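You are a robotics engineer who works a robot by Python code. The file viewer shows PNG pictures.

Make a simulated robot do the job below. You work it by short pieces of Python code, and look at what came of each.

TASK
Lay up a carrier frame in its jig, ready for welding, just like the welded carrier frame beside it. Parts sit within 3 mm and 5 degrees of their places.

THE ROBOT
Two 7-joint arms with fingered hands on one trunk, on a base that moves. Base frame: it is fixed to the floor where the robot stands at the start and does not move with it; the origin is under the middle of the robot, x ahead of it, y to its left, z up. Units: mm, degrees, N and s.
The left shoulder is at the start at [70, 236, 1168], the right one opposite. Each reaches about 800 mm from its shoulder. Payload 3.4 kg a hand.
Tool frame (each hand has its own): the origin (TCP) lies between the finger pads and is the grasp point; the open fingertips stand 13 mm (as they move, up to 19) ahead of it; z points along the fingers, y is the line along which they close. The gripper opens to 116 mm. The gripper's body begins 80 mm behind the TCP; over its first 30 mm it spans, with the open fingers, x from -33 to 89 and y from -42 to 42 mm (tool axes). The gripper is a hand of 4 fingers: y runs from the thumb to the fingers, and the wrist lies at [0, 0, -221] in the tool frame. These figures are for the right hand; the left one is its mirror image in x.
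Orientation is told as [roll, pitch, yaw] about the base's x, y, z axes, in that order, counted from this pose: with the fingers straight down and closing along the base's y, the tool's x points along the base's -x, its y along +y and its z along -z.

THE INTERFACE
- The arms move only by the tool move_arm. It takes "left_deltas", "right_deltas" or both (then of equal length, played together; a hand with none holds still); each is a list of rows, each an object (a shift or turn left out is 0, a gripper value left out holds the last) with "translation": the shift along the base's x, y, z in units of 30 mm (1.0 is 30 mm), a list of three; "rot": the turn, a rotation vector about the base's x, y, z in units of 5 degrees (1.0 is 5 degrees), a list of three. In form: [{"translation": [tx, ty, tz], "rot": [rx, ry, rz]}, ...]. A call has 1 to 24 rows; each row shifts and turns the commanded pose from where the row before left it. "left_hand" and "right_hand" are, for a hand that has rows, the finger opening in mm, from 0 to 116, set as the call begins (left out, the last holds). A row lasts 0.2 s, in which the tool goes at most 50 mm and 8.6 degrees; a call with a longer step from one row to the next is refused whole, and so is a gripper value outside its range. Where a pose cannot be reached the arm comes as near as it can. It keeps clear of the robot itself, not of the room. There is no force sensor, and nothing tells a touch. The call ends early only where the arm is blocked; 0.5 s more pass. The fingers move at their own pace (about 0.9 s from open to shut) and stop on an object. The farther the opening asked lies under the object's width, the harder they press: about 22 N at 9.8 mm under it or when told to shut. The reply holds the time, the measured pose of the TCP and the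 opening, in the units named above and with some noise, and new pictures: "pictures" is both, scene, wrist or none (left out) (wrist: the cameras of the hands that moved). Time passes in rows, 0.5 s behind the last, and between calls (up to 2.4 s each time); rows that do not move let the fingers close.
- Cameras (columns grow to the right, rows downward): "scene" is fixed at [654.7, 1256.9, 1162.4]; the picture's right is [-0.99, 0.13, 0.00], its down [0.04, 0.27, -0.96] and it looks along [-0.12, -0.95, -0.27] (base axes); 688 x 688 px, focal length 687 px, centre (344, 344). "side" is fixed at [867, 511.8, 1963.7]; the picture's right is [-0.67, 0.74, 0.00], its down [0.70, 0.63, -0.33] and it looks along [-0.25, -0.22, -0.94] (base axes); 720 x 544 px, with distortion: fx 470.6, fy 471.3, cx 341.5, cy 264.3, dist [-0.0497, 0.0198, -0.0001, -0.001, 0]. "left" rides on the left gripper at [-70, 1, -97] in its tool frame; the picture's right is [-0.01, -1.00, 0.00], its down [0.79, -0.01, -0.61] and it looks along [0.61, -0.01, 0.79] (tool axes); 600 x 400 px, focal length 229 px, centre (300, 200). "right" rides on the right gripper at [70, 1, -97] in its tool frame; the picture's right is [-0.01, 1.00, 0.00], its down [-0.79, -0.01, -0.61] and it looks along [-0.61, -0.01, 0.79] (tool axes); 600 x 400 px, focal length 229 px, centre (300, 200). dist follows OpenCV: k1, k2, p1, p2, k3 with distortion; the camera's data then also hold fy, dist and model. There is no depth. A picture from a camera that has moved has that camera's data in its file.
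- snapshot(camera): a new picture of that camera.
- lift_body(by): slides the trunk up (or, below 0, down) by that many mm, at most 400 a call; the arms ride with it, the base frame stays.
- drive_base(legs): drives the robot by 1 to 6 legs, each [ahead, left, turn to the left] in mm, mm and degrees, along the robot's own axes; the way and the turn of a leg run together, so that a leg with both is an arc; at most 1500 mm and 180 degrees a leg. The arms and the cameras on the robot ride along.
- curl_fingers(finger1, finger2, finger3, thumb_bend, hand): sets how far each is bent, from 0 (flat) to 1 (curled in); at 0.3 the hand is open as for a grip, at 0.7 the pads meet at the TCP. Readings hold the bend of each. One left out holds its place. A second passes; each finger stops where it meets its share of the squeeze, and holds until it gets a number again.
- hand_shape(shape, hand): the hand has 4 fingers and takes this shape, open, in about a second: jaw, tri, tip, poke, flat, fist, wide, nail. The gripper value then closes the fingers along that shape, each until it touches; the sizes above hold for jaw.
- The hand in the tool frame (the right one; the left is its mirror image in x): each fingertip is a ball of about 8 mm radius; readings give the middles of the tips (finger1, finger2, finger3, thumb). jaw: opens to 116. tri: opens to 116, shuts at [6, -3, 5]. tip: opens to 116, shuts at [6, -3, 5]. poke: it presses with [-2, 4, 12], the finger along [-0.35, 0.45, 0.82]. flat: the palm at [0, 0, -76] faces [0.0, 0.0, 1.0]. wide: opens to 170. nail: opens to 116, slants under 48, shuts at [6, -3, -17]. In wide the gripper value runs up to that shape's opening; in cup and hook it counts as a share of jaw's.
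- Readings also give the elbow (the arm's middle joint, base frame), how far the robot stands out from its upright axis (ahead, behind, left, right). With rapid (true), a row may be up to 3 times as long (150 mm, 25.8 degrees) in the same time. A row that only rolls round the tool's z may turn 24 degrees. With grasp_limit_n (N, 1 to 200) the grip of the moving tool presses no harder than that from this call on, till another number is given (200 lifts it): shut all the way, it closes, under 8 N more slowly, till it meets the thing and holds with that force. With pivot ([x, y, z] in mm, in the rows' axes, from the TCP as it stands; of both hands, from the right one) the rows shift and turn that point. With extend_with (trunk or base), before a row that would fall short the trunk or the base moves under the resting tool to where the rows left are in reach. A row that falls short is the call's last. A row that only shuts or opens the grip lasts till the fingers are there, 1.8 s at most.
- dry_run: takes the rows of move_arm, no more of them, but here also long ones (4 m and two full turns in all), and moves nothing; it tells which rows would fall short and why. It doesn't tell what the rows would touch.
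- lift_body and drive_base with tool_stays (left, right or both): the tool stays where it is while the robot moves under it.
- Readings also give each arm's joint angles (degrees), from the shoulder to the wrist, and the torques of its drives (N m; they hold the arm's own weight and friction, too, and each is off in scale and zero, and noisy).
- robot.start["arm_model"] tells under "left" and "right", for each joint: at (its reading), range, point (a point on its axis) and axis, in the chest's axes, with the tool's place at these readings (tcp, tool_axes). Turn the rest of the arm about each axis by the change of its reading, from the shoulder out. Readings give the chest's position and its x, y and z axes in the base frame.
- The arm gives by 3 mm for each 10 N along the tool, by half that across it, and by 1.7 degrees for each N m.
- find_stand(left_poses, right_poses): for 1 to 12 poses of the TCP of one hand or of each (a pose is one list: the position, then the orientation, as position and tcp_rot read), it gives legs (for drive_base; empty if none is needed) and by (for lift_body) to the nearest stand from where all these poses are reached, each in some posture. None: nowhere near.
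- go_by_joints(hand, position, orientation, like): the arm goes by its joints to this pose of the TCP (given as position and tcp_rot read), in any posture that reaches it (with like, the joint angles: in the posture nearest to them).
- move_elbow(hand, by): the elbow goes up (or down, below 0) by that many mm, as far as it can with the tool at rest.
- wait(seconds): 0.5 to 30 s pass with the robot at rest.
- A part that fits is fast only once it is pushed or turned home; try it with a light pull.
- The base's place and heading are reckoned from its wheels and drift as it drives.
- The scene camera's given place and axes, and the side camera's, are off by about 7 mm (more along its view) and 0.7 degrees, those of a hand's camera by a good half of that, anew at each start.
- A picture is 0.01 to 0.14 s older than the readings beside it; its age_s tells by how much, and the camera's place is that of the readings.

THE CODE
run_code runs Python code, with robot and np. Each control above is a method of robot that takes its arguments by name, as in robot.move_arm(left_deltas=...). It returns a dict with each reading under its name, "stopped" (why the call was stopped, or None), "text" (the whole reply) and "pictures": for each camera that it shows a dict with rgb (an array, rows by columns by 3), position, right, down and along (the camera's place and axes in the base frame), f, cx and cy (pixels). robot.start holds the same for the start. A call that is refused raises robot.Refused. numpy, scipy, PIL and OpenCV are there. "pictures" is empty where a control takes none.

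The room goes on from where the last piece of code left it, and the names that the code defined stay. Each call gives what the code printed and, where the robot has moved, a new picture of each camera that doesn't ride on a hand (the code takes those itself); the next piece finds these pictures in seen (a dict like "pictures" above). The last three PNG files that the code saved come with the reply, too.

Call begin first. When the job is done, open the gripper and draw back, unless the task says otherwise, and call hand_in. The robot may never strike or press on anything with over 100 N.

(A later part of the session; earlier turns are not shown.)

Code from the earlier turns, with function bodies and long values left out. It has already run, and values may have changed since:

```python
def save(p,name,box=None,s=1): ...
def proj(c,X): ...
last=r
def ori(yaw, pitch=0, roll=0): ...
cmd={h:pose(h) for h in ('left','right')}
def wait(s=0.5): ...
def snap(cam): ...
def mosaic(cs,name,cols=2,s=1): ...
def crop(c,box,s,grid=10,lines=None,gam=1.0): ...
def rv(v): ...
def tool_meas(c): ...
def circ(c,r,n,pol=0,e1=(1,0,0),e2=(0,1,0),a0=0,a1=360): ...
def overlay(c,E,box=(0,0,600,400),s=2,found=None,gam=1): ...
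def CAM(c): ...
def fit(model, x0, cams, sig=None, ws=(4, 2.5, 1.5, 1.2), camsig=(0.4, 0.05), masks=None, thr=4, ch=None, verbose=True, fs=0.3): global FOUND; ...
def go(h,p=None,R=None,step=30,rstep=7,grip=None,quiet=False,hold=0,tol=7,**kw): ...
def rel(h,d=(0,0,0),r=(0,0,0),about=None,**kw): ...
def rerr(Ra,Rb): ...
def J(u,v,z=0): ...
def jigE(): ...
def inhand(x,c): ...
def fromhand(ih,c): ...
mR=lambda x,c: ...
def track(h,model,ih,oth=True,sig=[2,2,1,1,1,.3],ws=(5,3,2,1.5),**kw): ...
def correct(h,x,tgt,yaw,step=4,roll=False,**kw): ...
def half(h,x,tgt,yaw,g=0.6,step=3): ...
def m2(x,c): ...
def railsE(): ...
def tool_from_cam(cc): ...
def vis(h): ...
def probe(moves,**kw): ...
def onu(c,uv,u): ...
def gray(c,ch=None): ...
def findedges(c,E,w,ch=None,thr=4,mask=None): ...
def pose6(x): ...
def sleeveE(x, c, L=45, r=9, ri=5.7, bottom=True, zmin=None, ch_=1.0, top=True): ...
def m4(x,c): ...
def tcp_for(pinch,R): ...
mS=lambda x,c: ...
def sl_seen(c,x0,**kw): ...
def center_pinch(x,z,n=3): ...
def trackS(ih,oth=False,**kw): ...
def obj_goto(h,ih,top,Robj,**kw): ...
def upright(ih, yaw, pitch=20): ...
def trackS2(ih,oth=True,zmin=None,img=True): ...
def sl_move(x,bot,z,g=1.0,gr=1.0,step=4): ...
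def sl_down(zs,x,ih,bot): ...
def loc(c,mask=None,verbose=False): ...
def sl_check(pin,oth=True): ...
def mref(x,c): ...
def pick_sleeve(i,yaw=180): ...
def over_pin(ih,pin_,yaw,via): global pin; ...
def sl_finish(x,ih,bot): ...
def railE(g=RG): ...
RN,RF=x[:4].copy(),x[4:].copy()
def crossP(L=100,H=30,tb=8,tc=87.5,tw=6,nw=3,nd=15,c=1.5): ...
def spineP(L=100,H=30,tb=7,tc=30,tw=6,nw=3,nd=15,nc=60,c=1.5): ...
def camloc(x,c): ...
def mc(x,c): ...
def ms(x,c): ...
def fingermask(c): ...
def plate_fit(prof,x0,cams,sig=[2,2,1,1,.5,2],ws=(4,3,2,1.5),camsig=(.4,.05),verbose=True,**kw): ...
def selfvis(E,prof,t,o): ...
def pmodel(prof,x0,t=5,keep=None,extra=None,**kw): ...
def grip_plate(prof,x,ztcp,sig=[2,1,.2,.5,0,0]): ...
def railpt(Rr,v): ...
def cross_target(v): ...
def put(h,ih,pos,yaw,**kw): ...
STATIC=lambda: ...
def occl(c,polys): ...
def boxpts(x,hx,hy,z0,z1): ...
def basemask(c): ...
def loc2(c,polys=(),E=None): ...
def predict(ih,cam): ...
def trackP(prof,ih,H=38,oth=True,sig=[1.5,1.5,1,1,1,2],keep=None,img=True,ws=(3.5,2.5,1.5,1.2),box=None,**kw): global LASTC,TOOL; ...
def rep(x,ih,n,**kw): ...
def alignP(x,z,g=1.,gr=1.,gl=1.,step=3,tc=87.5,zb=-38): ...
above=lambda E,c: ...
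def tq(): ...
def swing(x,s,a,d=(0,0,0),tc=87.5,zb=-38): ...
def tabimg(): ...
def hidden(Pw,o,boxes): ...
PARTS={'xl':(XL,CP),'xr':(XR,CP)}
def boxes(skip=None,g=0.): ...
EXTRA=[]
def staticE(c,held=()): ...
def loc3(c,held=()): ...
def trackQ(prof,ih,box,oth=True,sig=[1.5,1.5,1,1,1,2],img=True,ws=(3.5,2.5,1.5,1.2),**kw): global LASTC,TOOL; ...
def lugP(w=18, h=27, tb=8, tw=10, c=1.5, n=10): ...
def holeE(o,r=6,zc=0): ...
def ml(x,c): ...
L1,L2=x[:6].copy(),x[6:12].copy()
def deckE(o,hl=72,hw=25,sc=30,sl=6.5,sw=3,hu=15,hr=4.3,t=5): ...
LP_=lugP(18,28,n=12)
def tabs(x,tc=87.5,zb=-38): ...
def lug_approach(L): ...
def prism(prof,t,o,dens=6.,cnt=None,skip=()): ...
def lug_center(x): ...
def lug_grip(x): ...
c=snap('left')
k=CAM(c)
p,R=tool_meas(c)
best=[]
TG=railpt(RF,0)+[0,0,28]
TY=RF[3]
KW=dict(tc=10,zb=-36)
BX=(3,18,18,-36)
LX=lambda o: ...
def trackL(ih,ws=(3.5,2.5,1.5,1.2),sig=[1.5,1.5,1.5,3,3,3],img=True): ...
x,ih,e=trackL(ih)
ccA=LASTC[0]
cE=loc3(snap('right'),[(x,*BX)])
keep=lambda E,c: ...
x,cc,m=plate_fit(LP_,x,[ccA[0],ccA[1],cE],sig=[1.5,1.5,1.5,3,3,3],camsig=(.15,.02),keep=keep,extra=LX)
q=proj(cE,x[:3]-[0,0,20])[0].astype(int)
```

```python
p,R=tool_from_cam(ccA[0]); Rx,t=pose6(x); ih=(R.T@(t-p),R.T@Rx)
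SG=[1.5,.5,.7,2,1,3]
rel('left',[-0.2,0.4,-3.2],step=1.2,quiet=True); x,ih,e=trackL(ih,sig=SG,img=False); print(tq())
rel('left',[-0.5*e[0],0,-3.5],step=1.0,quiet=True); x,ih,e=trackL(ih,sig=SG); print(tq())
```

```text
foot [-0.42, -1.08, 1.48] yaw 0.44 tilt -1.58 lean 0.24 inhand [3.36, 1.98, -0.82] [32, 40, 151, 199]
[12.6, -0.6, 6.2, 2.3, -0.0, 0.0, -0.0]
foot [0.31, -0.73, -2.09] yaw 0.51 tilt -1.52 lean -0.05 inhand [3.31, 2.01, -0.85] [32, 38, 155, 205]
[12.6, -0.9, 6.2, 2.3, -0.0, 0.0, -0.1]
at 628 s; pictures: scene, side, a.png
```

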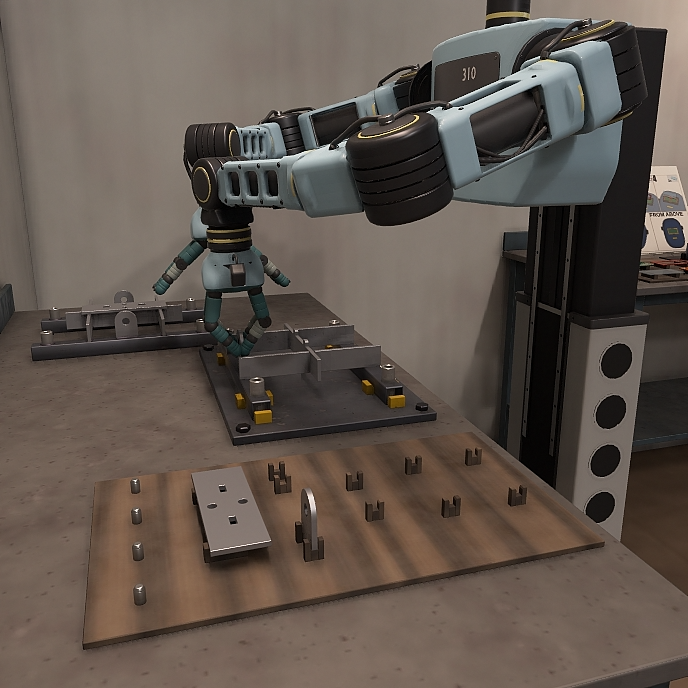

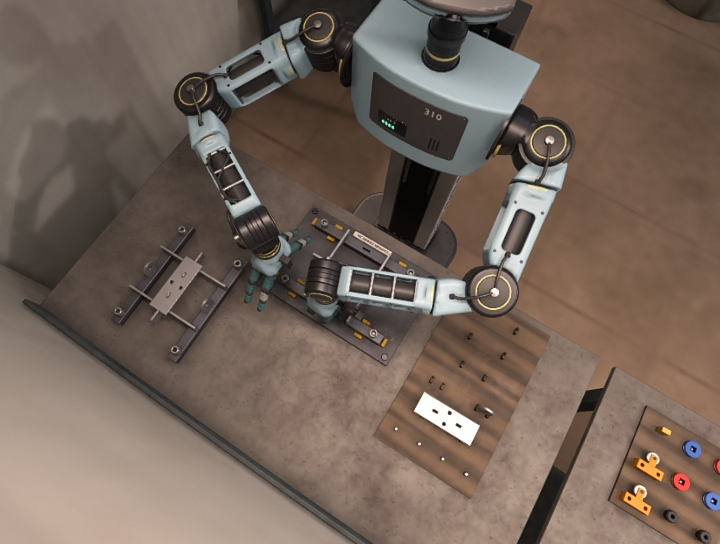

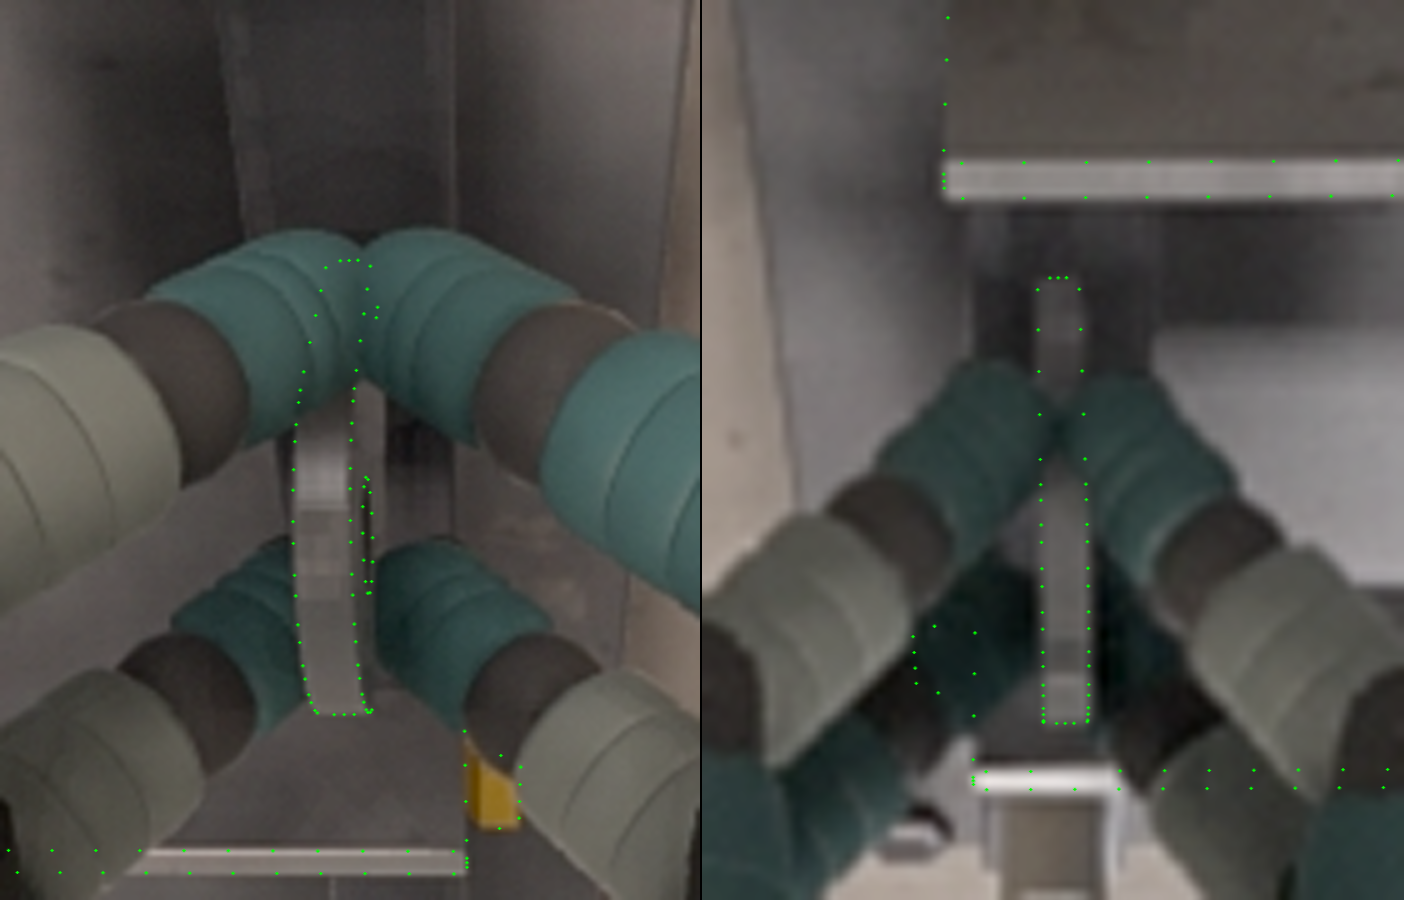

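```python
print(cmd['left'], x, ih)
x,ih,e=trackL(ih,sig=SG)
```

```text
(array([713.1, 190.6, 888.5]), array([[-0.1, -1. , -0. ],
       [-1. ,  0.1,  0. ],
       [-0. ,  0. , -1. ]])) [711.5 187.8 889.8  -0.1  -1.5  -0. ] (array([ 3.3,  2. , -0.9]), array([[-0.1, -1. , -0. ],
       [-1. ,  0.1,  0. ],
       [-0. ,  0. , -1. ]]))
foot [0.42, -0.68, -2.07] yaw 0.52 tilt -1.48 lean -0.16 inhand [3.28, 1.97, -0.88] [32, 38, 155, 204]
at 628 s; pictures: a.png
```

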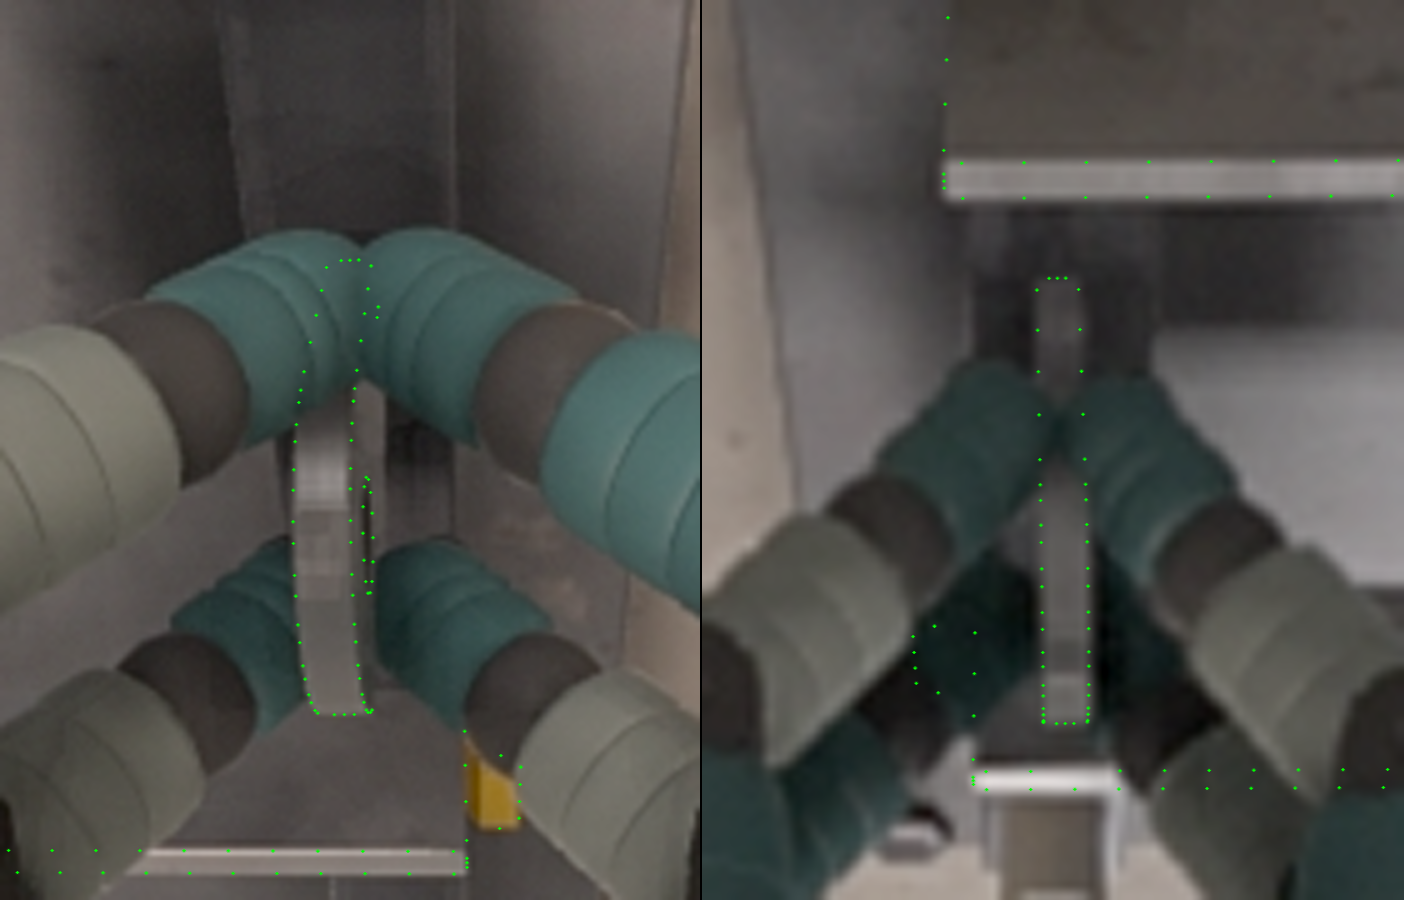

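```python
print(tq())
rel('left',[0,0,-3],step=1.2,quiet=True); print(tq())
x,ih,e=trackL(ih,sig=SG)
```

```text
[12.6, -0.9, 6.2, 2.3, -0.0, 0.0, -0.1]
[13.0, -1.0, 6.3, 2.6, 0.0, 0.1, -0.0]
foot [0.32, -1.01, -4.98] yaw 0.71 tilt -1.38 lean 0.24 inhand [3.12, 2.0, -1.06] [30, 31, 152, 204]
at 629 s; pictures: scene, side, a.png
```

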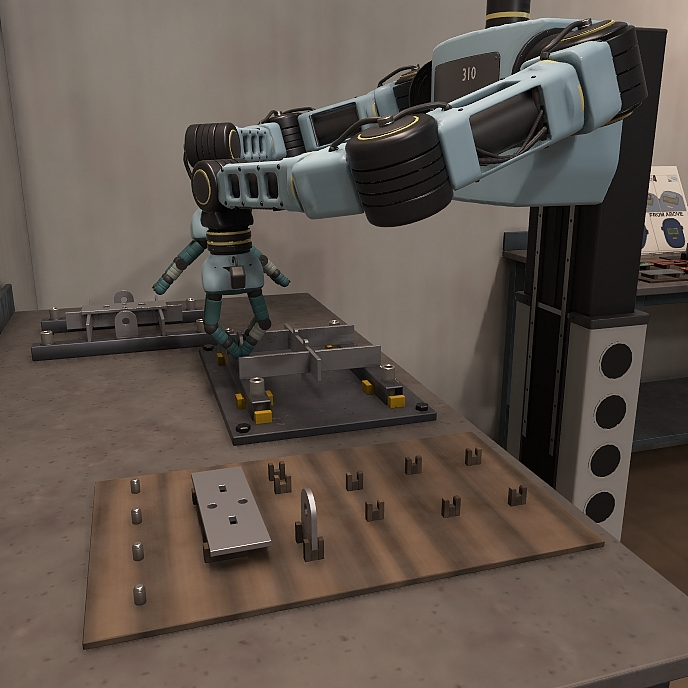

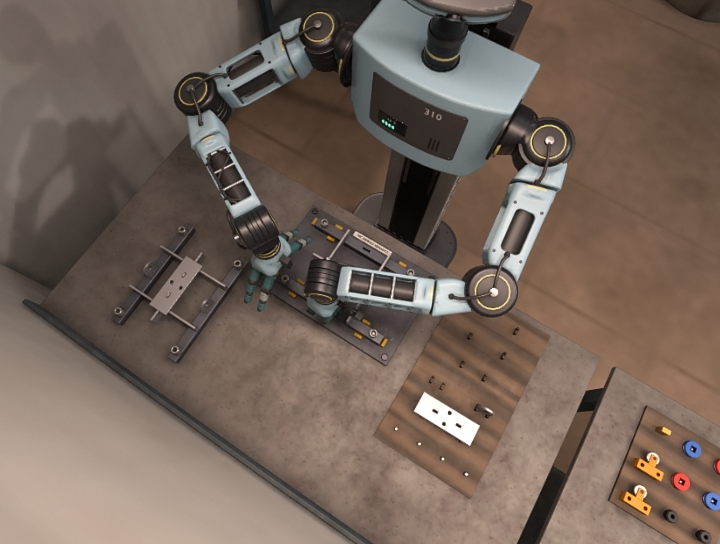

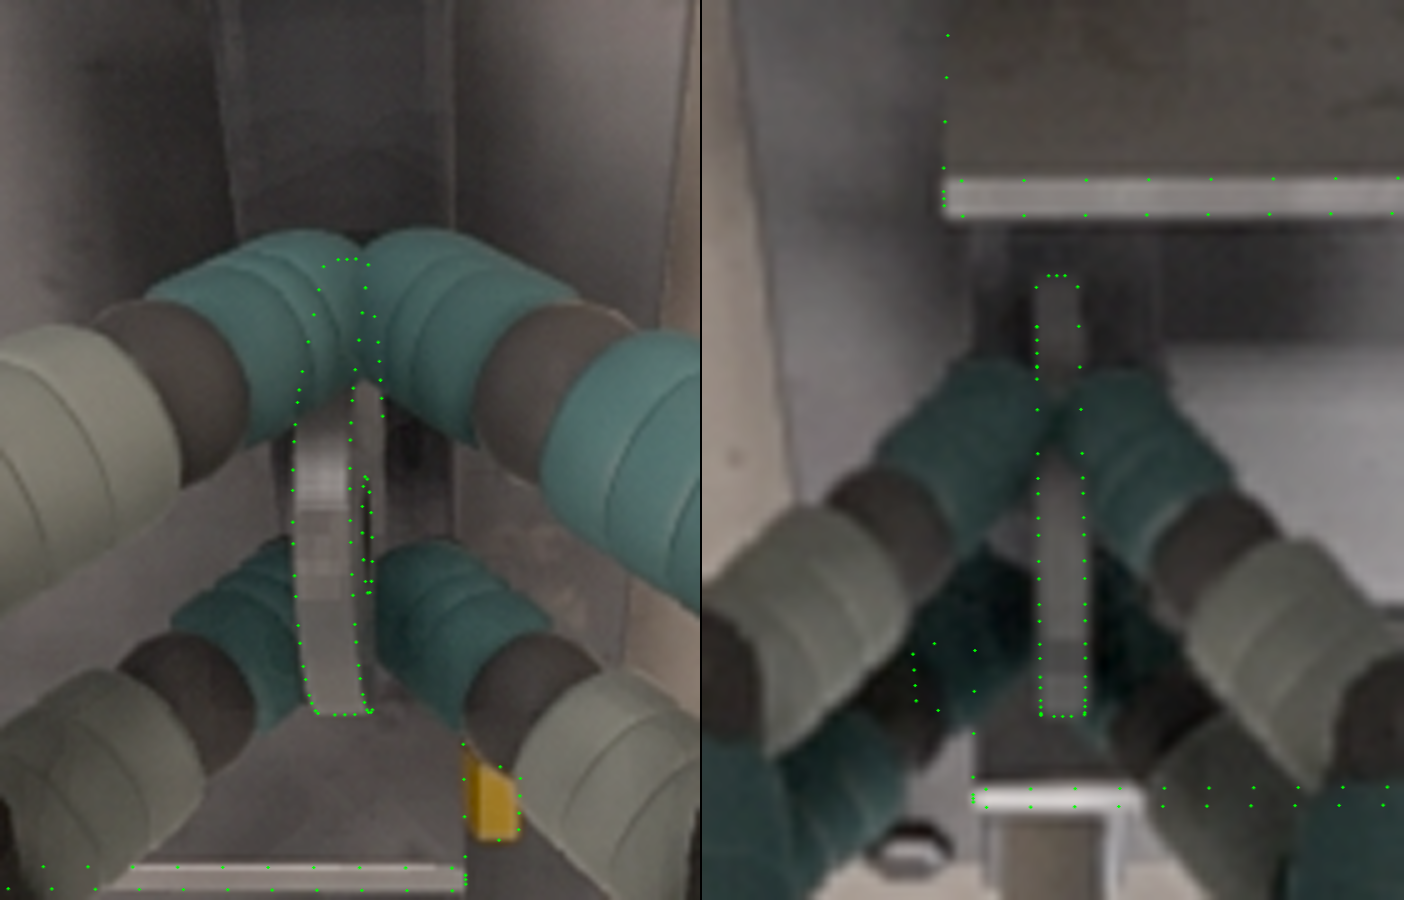

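```python
rel('left',[0,0,-3.2],step=1.2,quiet=True); print(tq())
x,ih,e=trackL(ih,sig=SG)
```

```text
[12.4, -1.0, 6.0, 2.3, -0.0, -0.0, -0.1]
foot [0.28, -0.48, -7.99] yaw 0.61 tilt -1.36 lean -0.01 inhand [3.18, 2.06, -0.95] [34, 31, 153, 203]
at 630 s; pictures: scene, side, a.png
```

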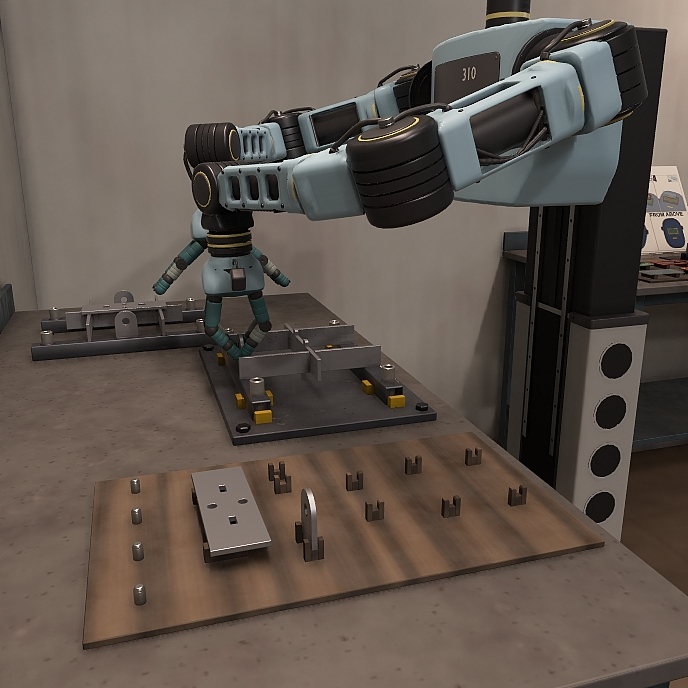

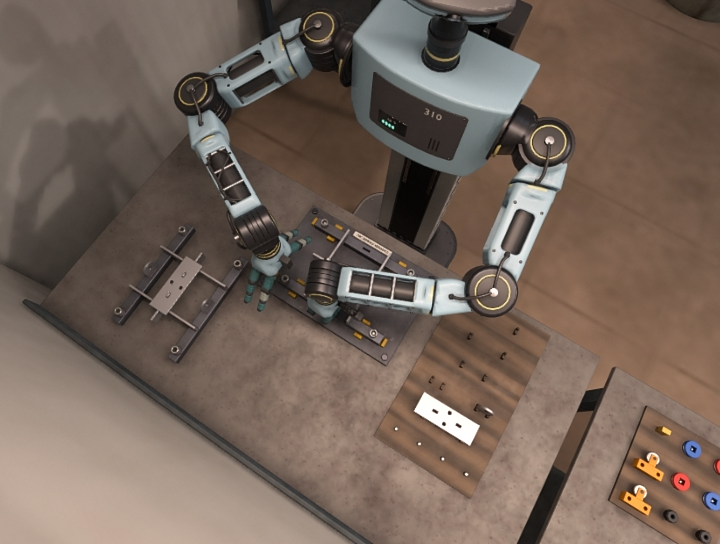

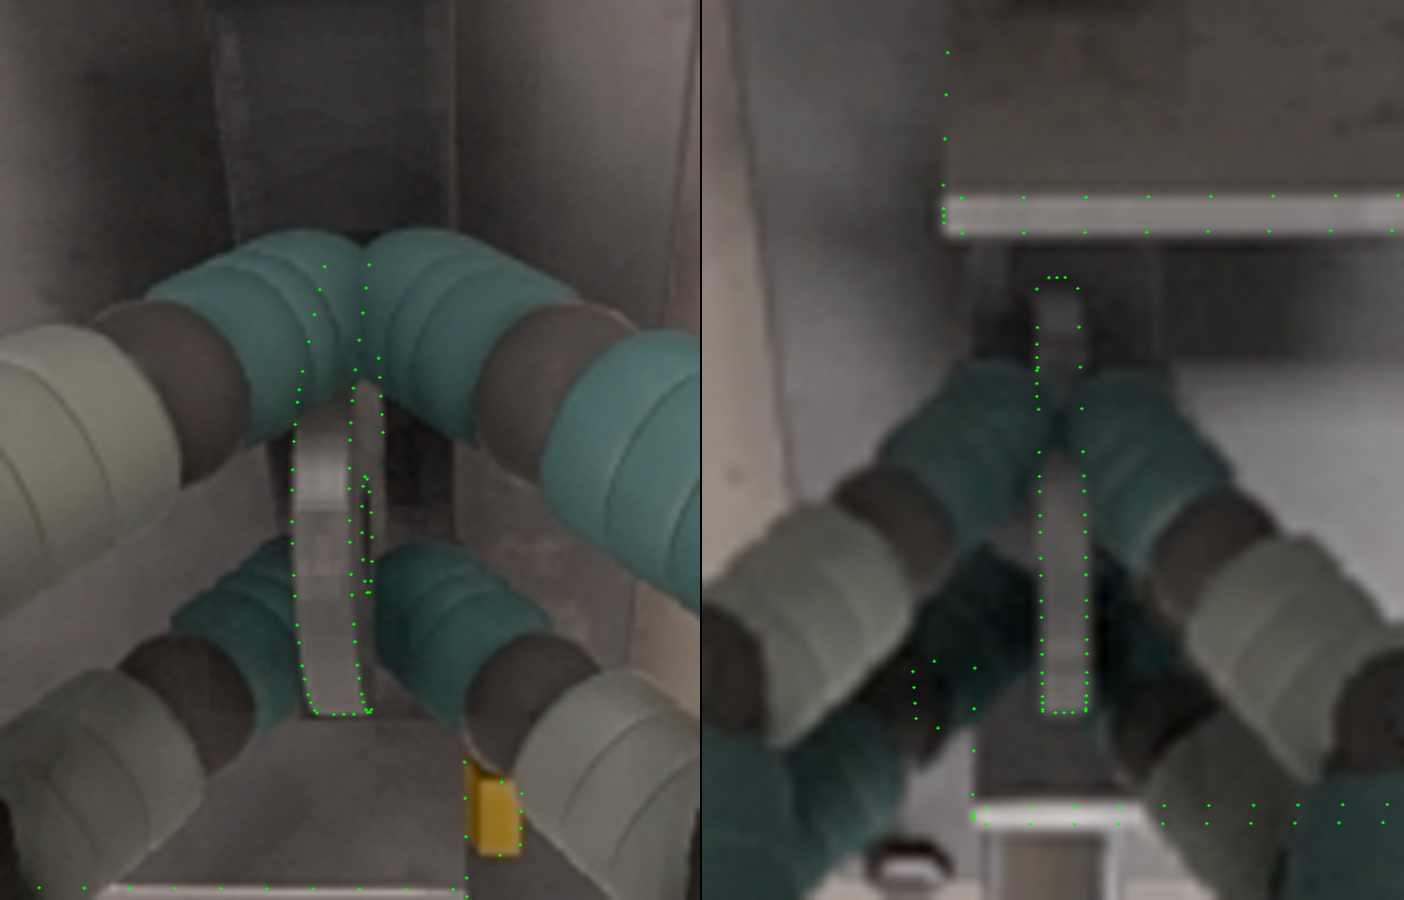

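```python
rel('left',[0,0,-0.8],step=1.2,quiet=True); print(tq())
x,ih,e=trackL(ih,sig=SG,img=False)
go('left',grip=9,hold=3)
x,ih,e=trackL(ih,sig=[1.5,1.5,1.5,3,3,3],img=False)
go('left',grip=26,hold=3)
x,ih,e=trackL(ih,sig=[1.5,1.5,1.5,3,3,3])
```

```text
[12.3, -1.0, 5.9, 2.1, -0.0, -0.0, -0.1]
foot [0.44, -0.75, -7.99] yaw 0.52 tilt -1.36 lean -0.11 inhand [3.14, 2.02, -1.03] [33, 32, 151, 203]
left p [713.4 191.2 881.5] rpy [ 2.3  0.2 86.1] err [ 0.4  0.6 -0. ] [-0.3 -0.1 -0.1] grip 8.0 q [68, 15, -85, 84, -109, 87, 64] stop None
foot [-0.25, -1.24, -7.97] yaw 2.53 tilt -1.31 lean 0.15 inhand [3.5, 2.66, -2.44] [44, 33, 152, 205]
left p [713.4 191.1 881.5] rpy [ 2.3  0.2 86.1] err [ 0.3  0.5 -0. ] [-0.3 -0.1 -0.1] grip 26.2 q [68, 15, -85, 84, -109, 87, 64] stop None
foot [-0.29, -0.35, -7.96] yaw 2.30 tilt -0.16 lean 0.05 inhand [3.25, 2.78, -2.46] [55, 44, 145, 210]
at 633 s; pictures: scene, side, a.png
```

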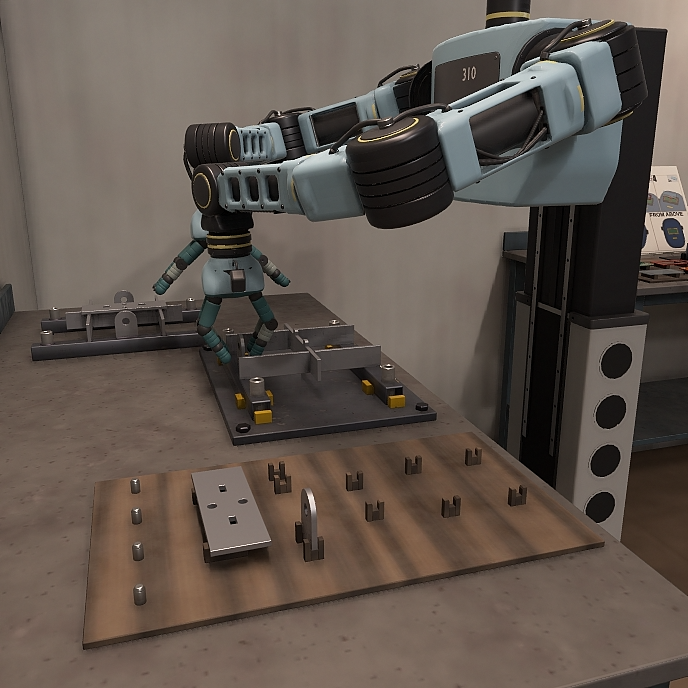

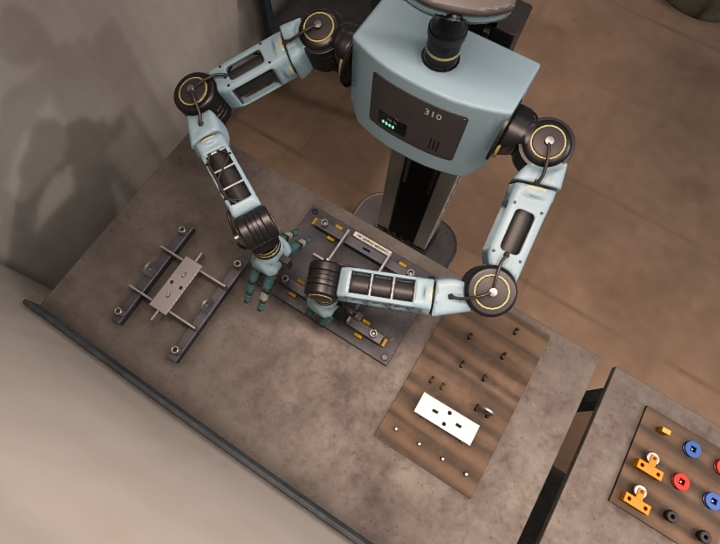

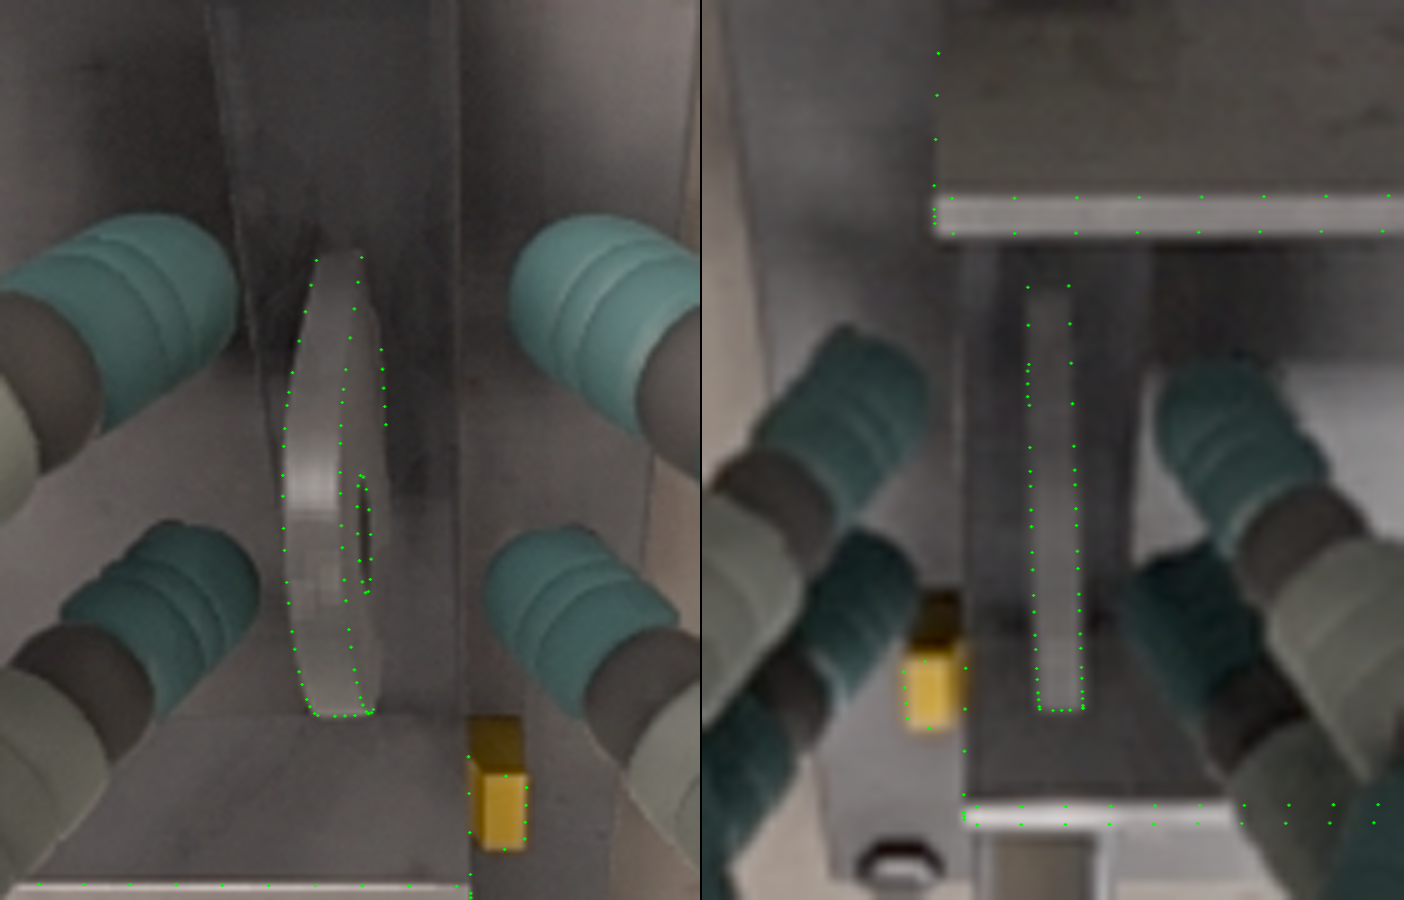

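```python
LUGF=x.copy(); print(LUGF)
rel('left',[0,0,45],step=8,quiet=True); rel('left',[0,0,45],step=20)
print(PARTS, EXTRA.keys() if hasattr(EXTRA,'keys') else EXTRA)
```

```text
[711.  187.3 883.9   1.7  -0.2   0. ]
left p [713.5 191.1 971.6] rpy [ 2.6  0.2 86. ] err [0.4 0.5 0.1] [-0.3  0.2 -0.2] grip 26.2 q [76, 16, -79, 88, -102, 97, 67] stop None
{'xl': (array([623.7, 248.1, 885.5, -90.6,  -0.1,  -0. ]), [(-100, 0), (-100, -30), (-93.5, -30), (-93.5, -36.5), (-92.0, -38), (-83.0, -38), (-81.5, -36.5), (-81.5, -30), (81.5, -30), (81.5, -36.5), (83.0, -38), (92.0, -38), (93.5, -36.5), (93.5, -30), (100, -30), (100, 0), (4.5, 0), (3, -1.5), (3, -15), (-3, -15), (-3, -1.5), (-4.5, 0)]), 'xr': (array([623.2, 128.8, 885.6, -90.6,   0. ,   0. ]), [(-100, 0), (-100, -30), (-93.5, -30), (-93.5, -36.5), (-92.0, -38), (-83.0, -38), (-81.5, -36.5), (-81.5, -30), (81.5, -30), (81.5, -36.5), (83.0, -38), (92.0, -38), (93.5, -36.5), (93.5, -30), (100, -30), (100, 0), (4.5, 0), (3, -1.5), (3, -15), (-3, -15), (-3, -1.5), (-4.5, 0)]), 'sp': (array([623.8, 188.4, 885.5,  -0.4,   0. ,  -0. ]), [(-100, 0), (-100, -30), (-64.6, -30), (-63.1, -28.5), (-63.1, -15), (-56.9, -15), (-56.9, -28.5), (-55.4, -30), (55.4, -30), (56.9, -28.5), (56.9, -15), (63.1, -15), (63.1, -28.5), (64.6, -30), (100, -30), (100, 0), (36, 0), (36, 6.5), (34.5, 8), (25.5, 8), (24, 6.5), (24, 0), (-24, 0), (-24, 6.5), (-25.5, 8), (-34.5, 8), (-36, 6.5), (-36, 0)])} []
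at 636 s; pictures: scene, side
```

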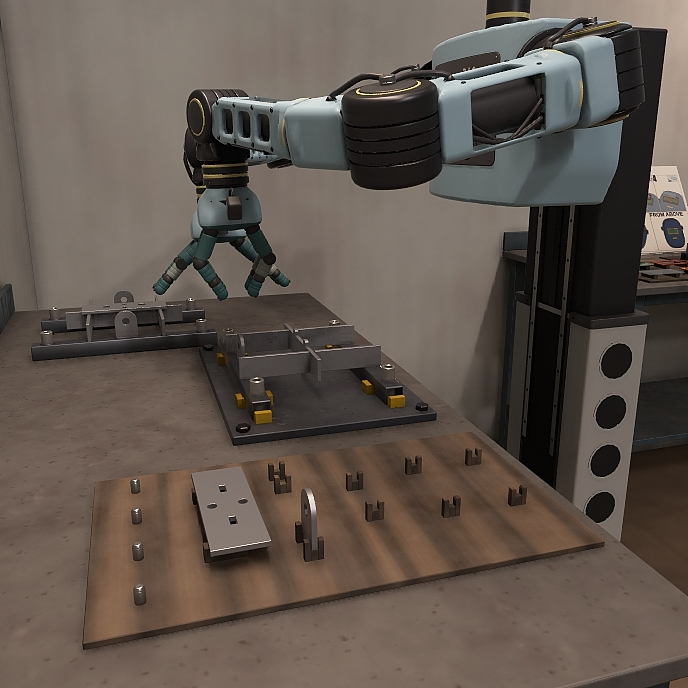

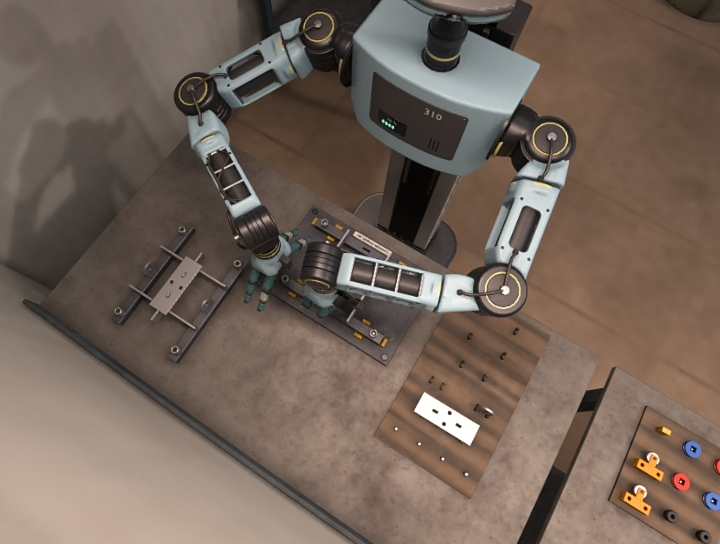

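```python
PARTS['lugF']=(LUGF,LP_)
print(LP_[:3], L1)
go('left',[L1[0],L1[1]+19,971],ori(89.4),step=30,quiet=True); wait(0.5)
go('left',[L1[0],L1[1]+19,915],ori(89.4),step=12); wait(0.5)
keepT=lambda E,c:E[:,2]>846
c=snap('left'); x,cc,m=plate_fit(LP_,[L1[0],L1[1],862.7,-0.6,0,0],[CAM(c)],sig=[2,1.5,.2,.3,0,0],keep=keepT); p,R=tool_meas(c)
print(x,p,last['left_fingertips'])
save(overlay(cc[0],m(x,cc[0]),(200,50,400,300),4,gam=.75),'a.png')
```

```text
[(-18, 0), (-18, -28), (-10, -28)] [727.3 618.1 862.6  -0.6   0.4  -0. ]
left p [725.  637.7 915.4] rpy [ 0.   0.1 89.3] err [-2.3  0.5  0.4] [-0.1  0.  -0.1] grip 25.9 q [62, 74, -72, 87, -97, 80, 12] stop None
n [49] med 0.17 x [726.74, 618.91, 862.69, -0.64, 0.0, 0.0] sd [0.42, 0.58, 0.2, 0.23, 0.0, 0.0]
[726.7 618.9 862.7  -0.6   0.    0. ] [725.4 637.5 915.3] [[-18.8, 21.3, 3.7], [19.3, 20.9, 5.3], [19.3, -20.6, 4.8], [-18.4, -21.1, 4.2]]
at 643 s; pictures: scene, side, a.png
```

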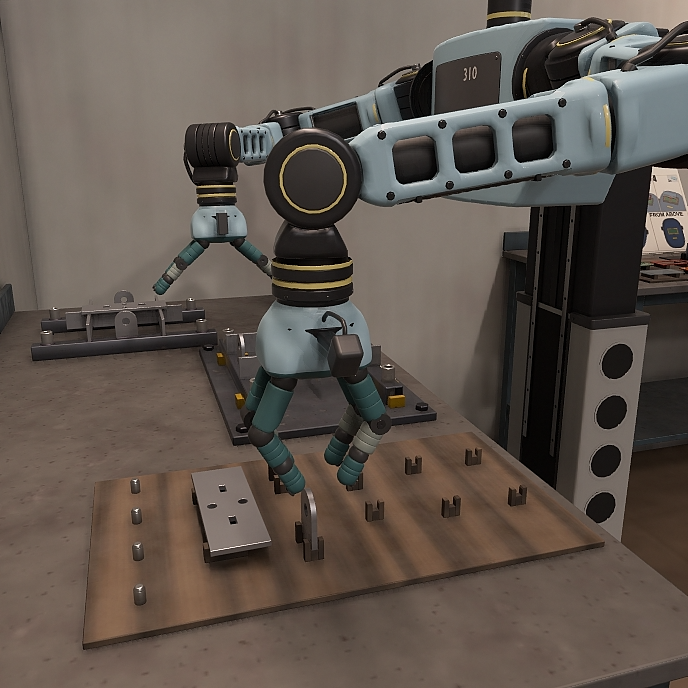

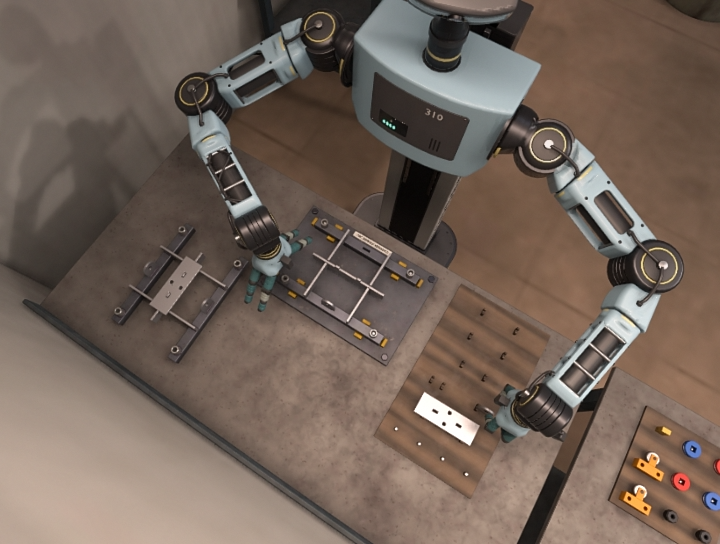

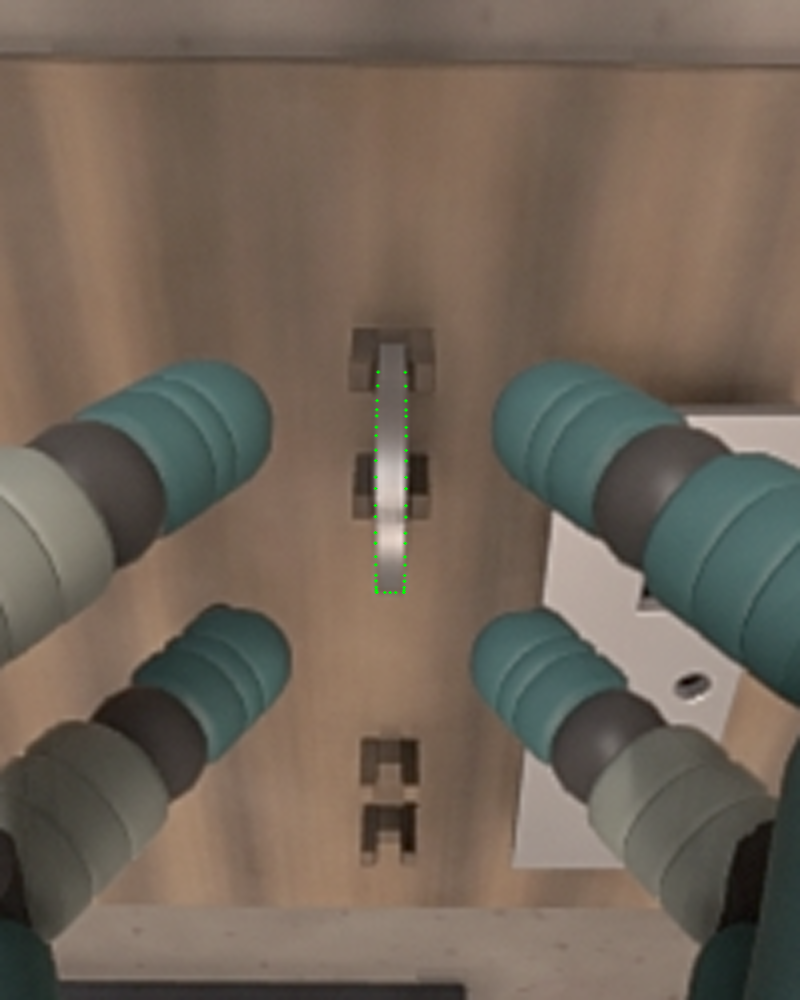

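```python
ZG=878.0
rel('left',[x[0]-p[0],x[1]+19-p[1],889-p[2]],rerr(ori(89.4),R),step=8,quiet=True)
for k in range(6):
    c=snap('left'); x,cc,m=plate_fit(LP_,[x[0],x[1],862.7,-0.6,0,0],[CAM(c)],sig=[2,1.5,.2,.3,0,0],keep=keepT,verbose=False); p,R=tool_meas(c); d=np.r_[x[0]+.2,x[1]+19,ZG]-p; print('err',np.round(-d,2).tolist(),x[:2])
    if abs(d[0])<0.7 and abs(d[1])<0.9 and abs(d[2])<1.0: break
    rel('left',d*[.8,.8,1 if k==0 else .7],step=5,quiet=True)
save(overlay(cc[0],m(x,cc[0]),(200,100,400,350),4,gam=.75),'a.png')
```

```text
err [1.28, 0.33, 11.65] [727.3 618.1]
err [0.06, 0.03, -0.7] [727.  617.6]
at 646 s; pictures: scene, side, a.png
```

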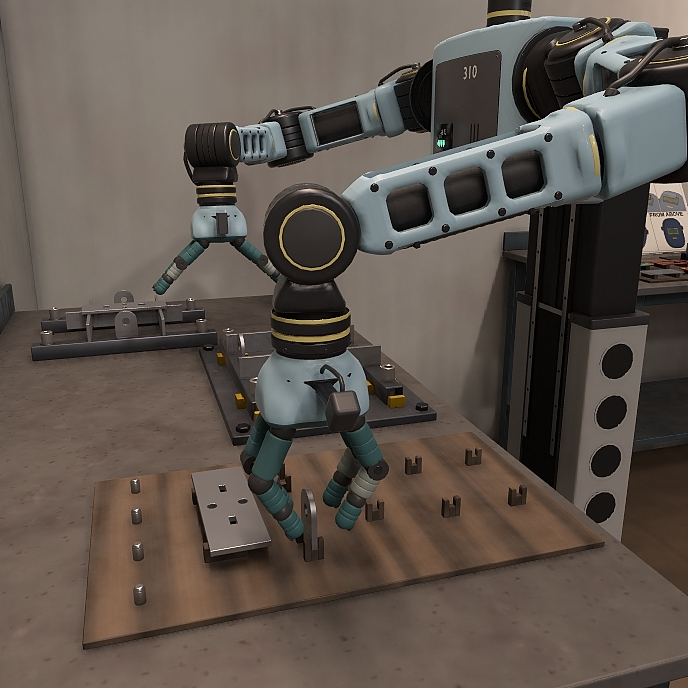

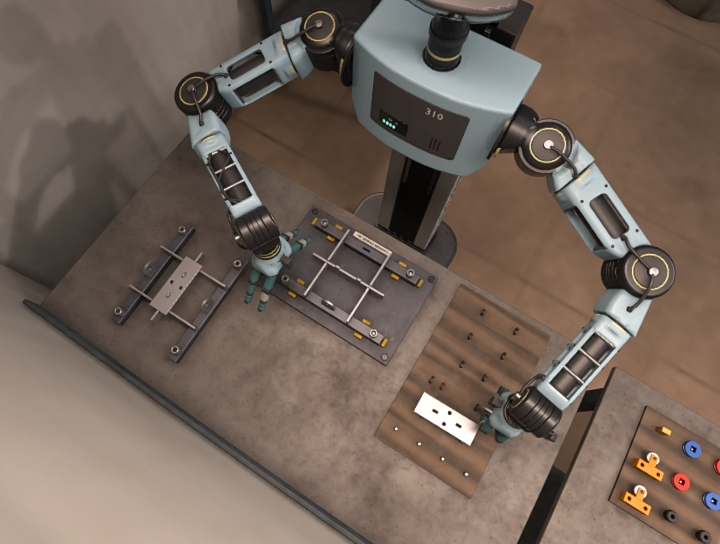

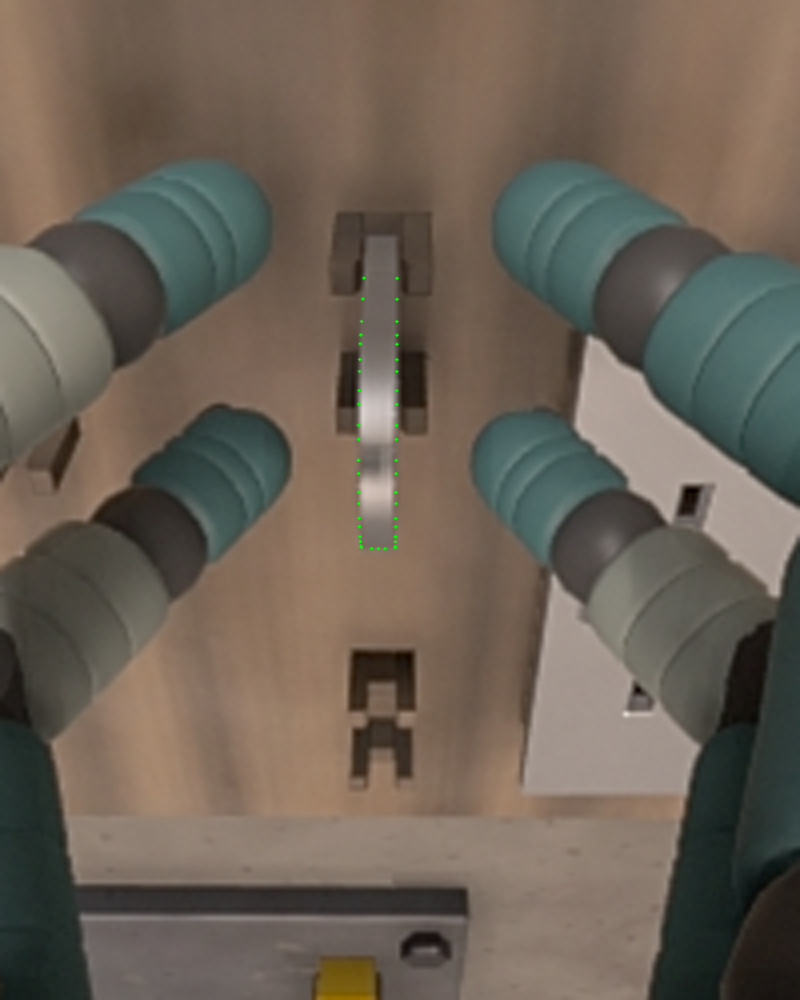

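```python
go('left',grip=16,hold=4,quiet=True,grasp_limit_n=20)
go('left',grip=0,hold=5,quiet=True); print(last['left_grip_width'],last['left_fingertips'])
c=snap('left'); x,cc,m=plate_fit(LP_,x,[CAM(c)],sig=[2,1,.3,2,0,2],keep=keepT); ih=inhand(x,c); print('inhand',ih[0])
save(overlay(cc[0],m(x,cc[0]),(200,100,400,350),4,gam=.75),'a.png')
```

```text
0.1 [[-19.0, 6.1, 3.7], [19.3, 7.3, 3.7], [19.3, -8.2, 3.8], [-18.6, -1.8, 3.3]]
n [28] med 0.04 x [727.81, 617.21, 862.75, -0.61, 0.0, -0.04] sd [0.44, 0.58, 0.29, 0.45, 0.0, 0.77]
inhand [19.5 -0.6 14.6]
at 649 s; pictures: scene, side, a.png
```

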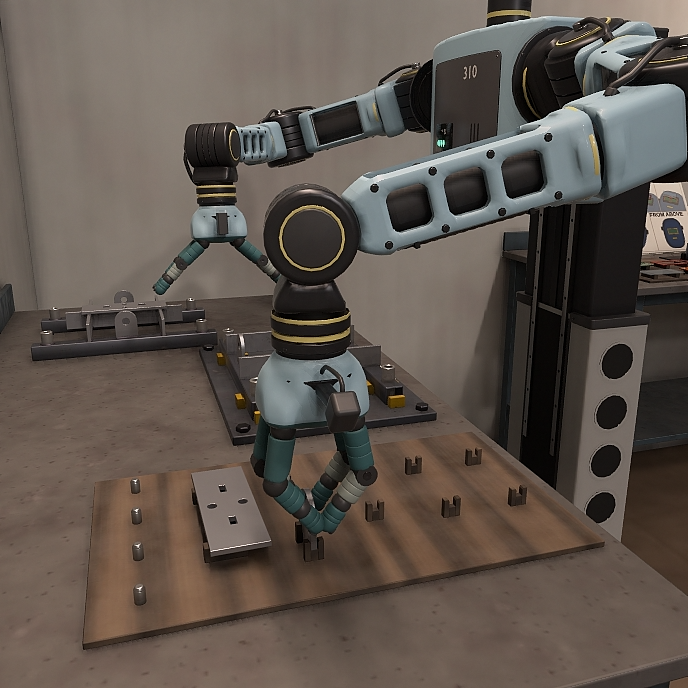

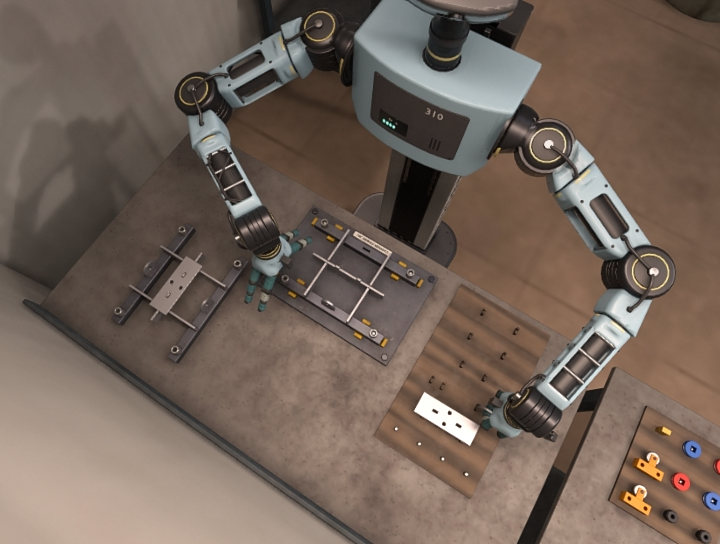

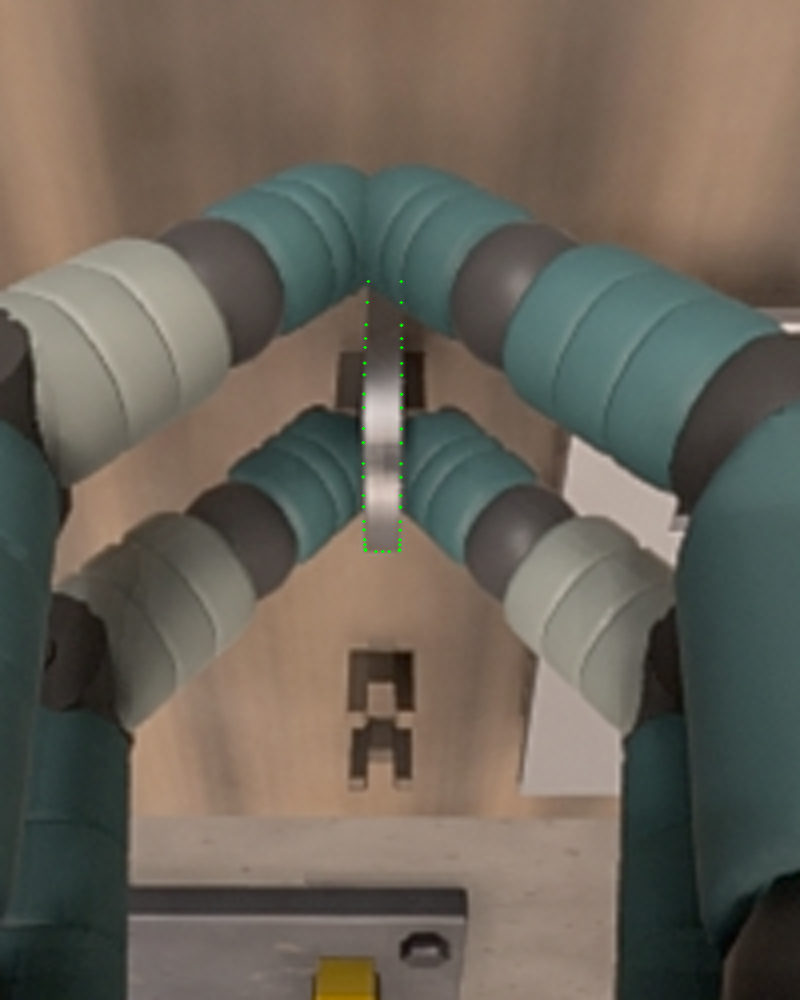

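```python
rel('left',[0,0,7],step=2.5,quiet=True)
c=snap('left'); x,cc,m=plate_fit(LP_,fromhand(ih,c),[CAM(c)],sig=[1,1,.5,2,1,2]); ih2=inhand(x,c); print(ih2[0],last['left_fingertips'])
save(overlay(cc[0],m(x,cc[0]),(200,100,400,350),4,gam=.75),'a.png')
```

```text
n [28] med 0.08 x [727.5, 618.25, 868.75, -0.51, -0.0, -0.28] sd [0.41, 0.63, 0.45, 0.47, 1.0, 0.78]
[19.5 -0.6 14.6] [[-19.0, 6.1, 3.7], [19.3, 7.3, 3.7], [19.3, -8.2, 3.8], [-18.6, -1.8, 3.3]]
at 650 s; pictures: scene, side, a.png
```

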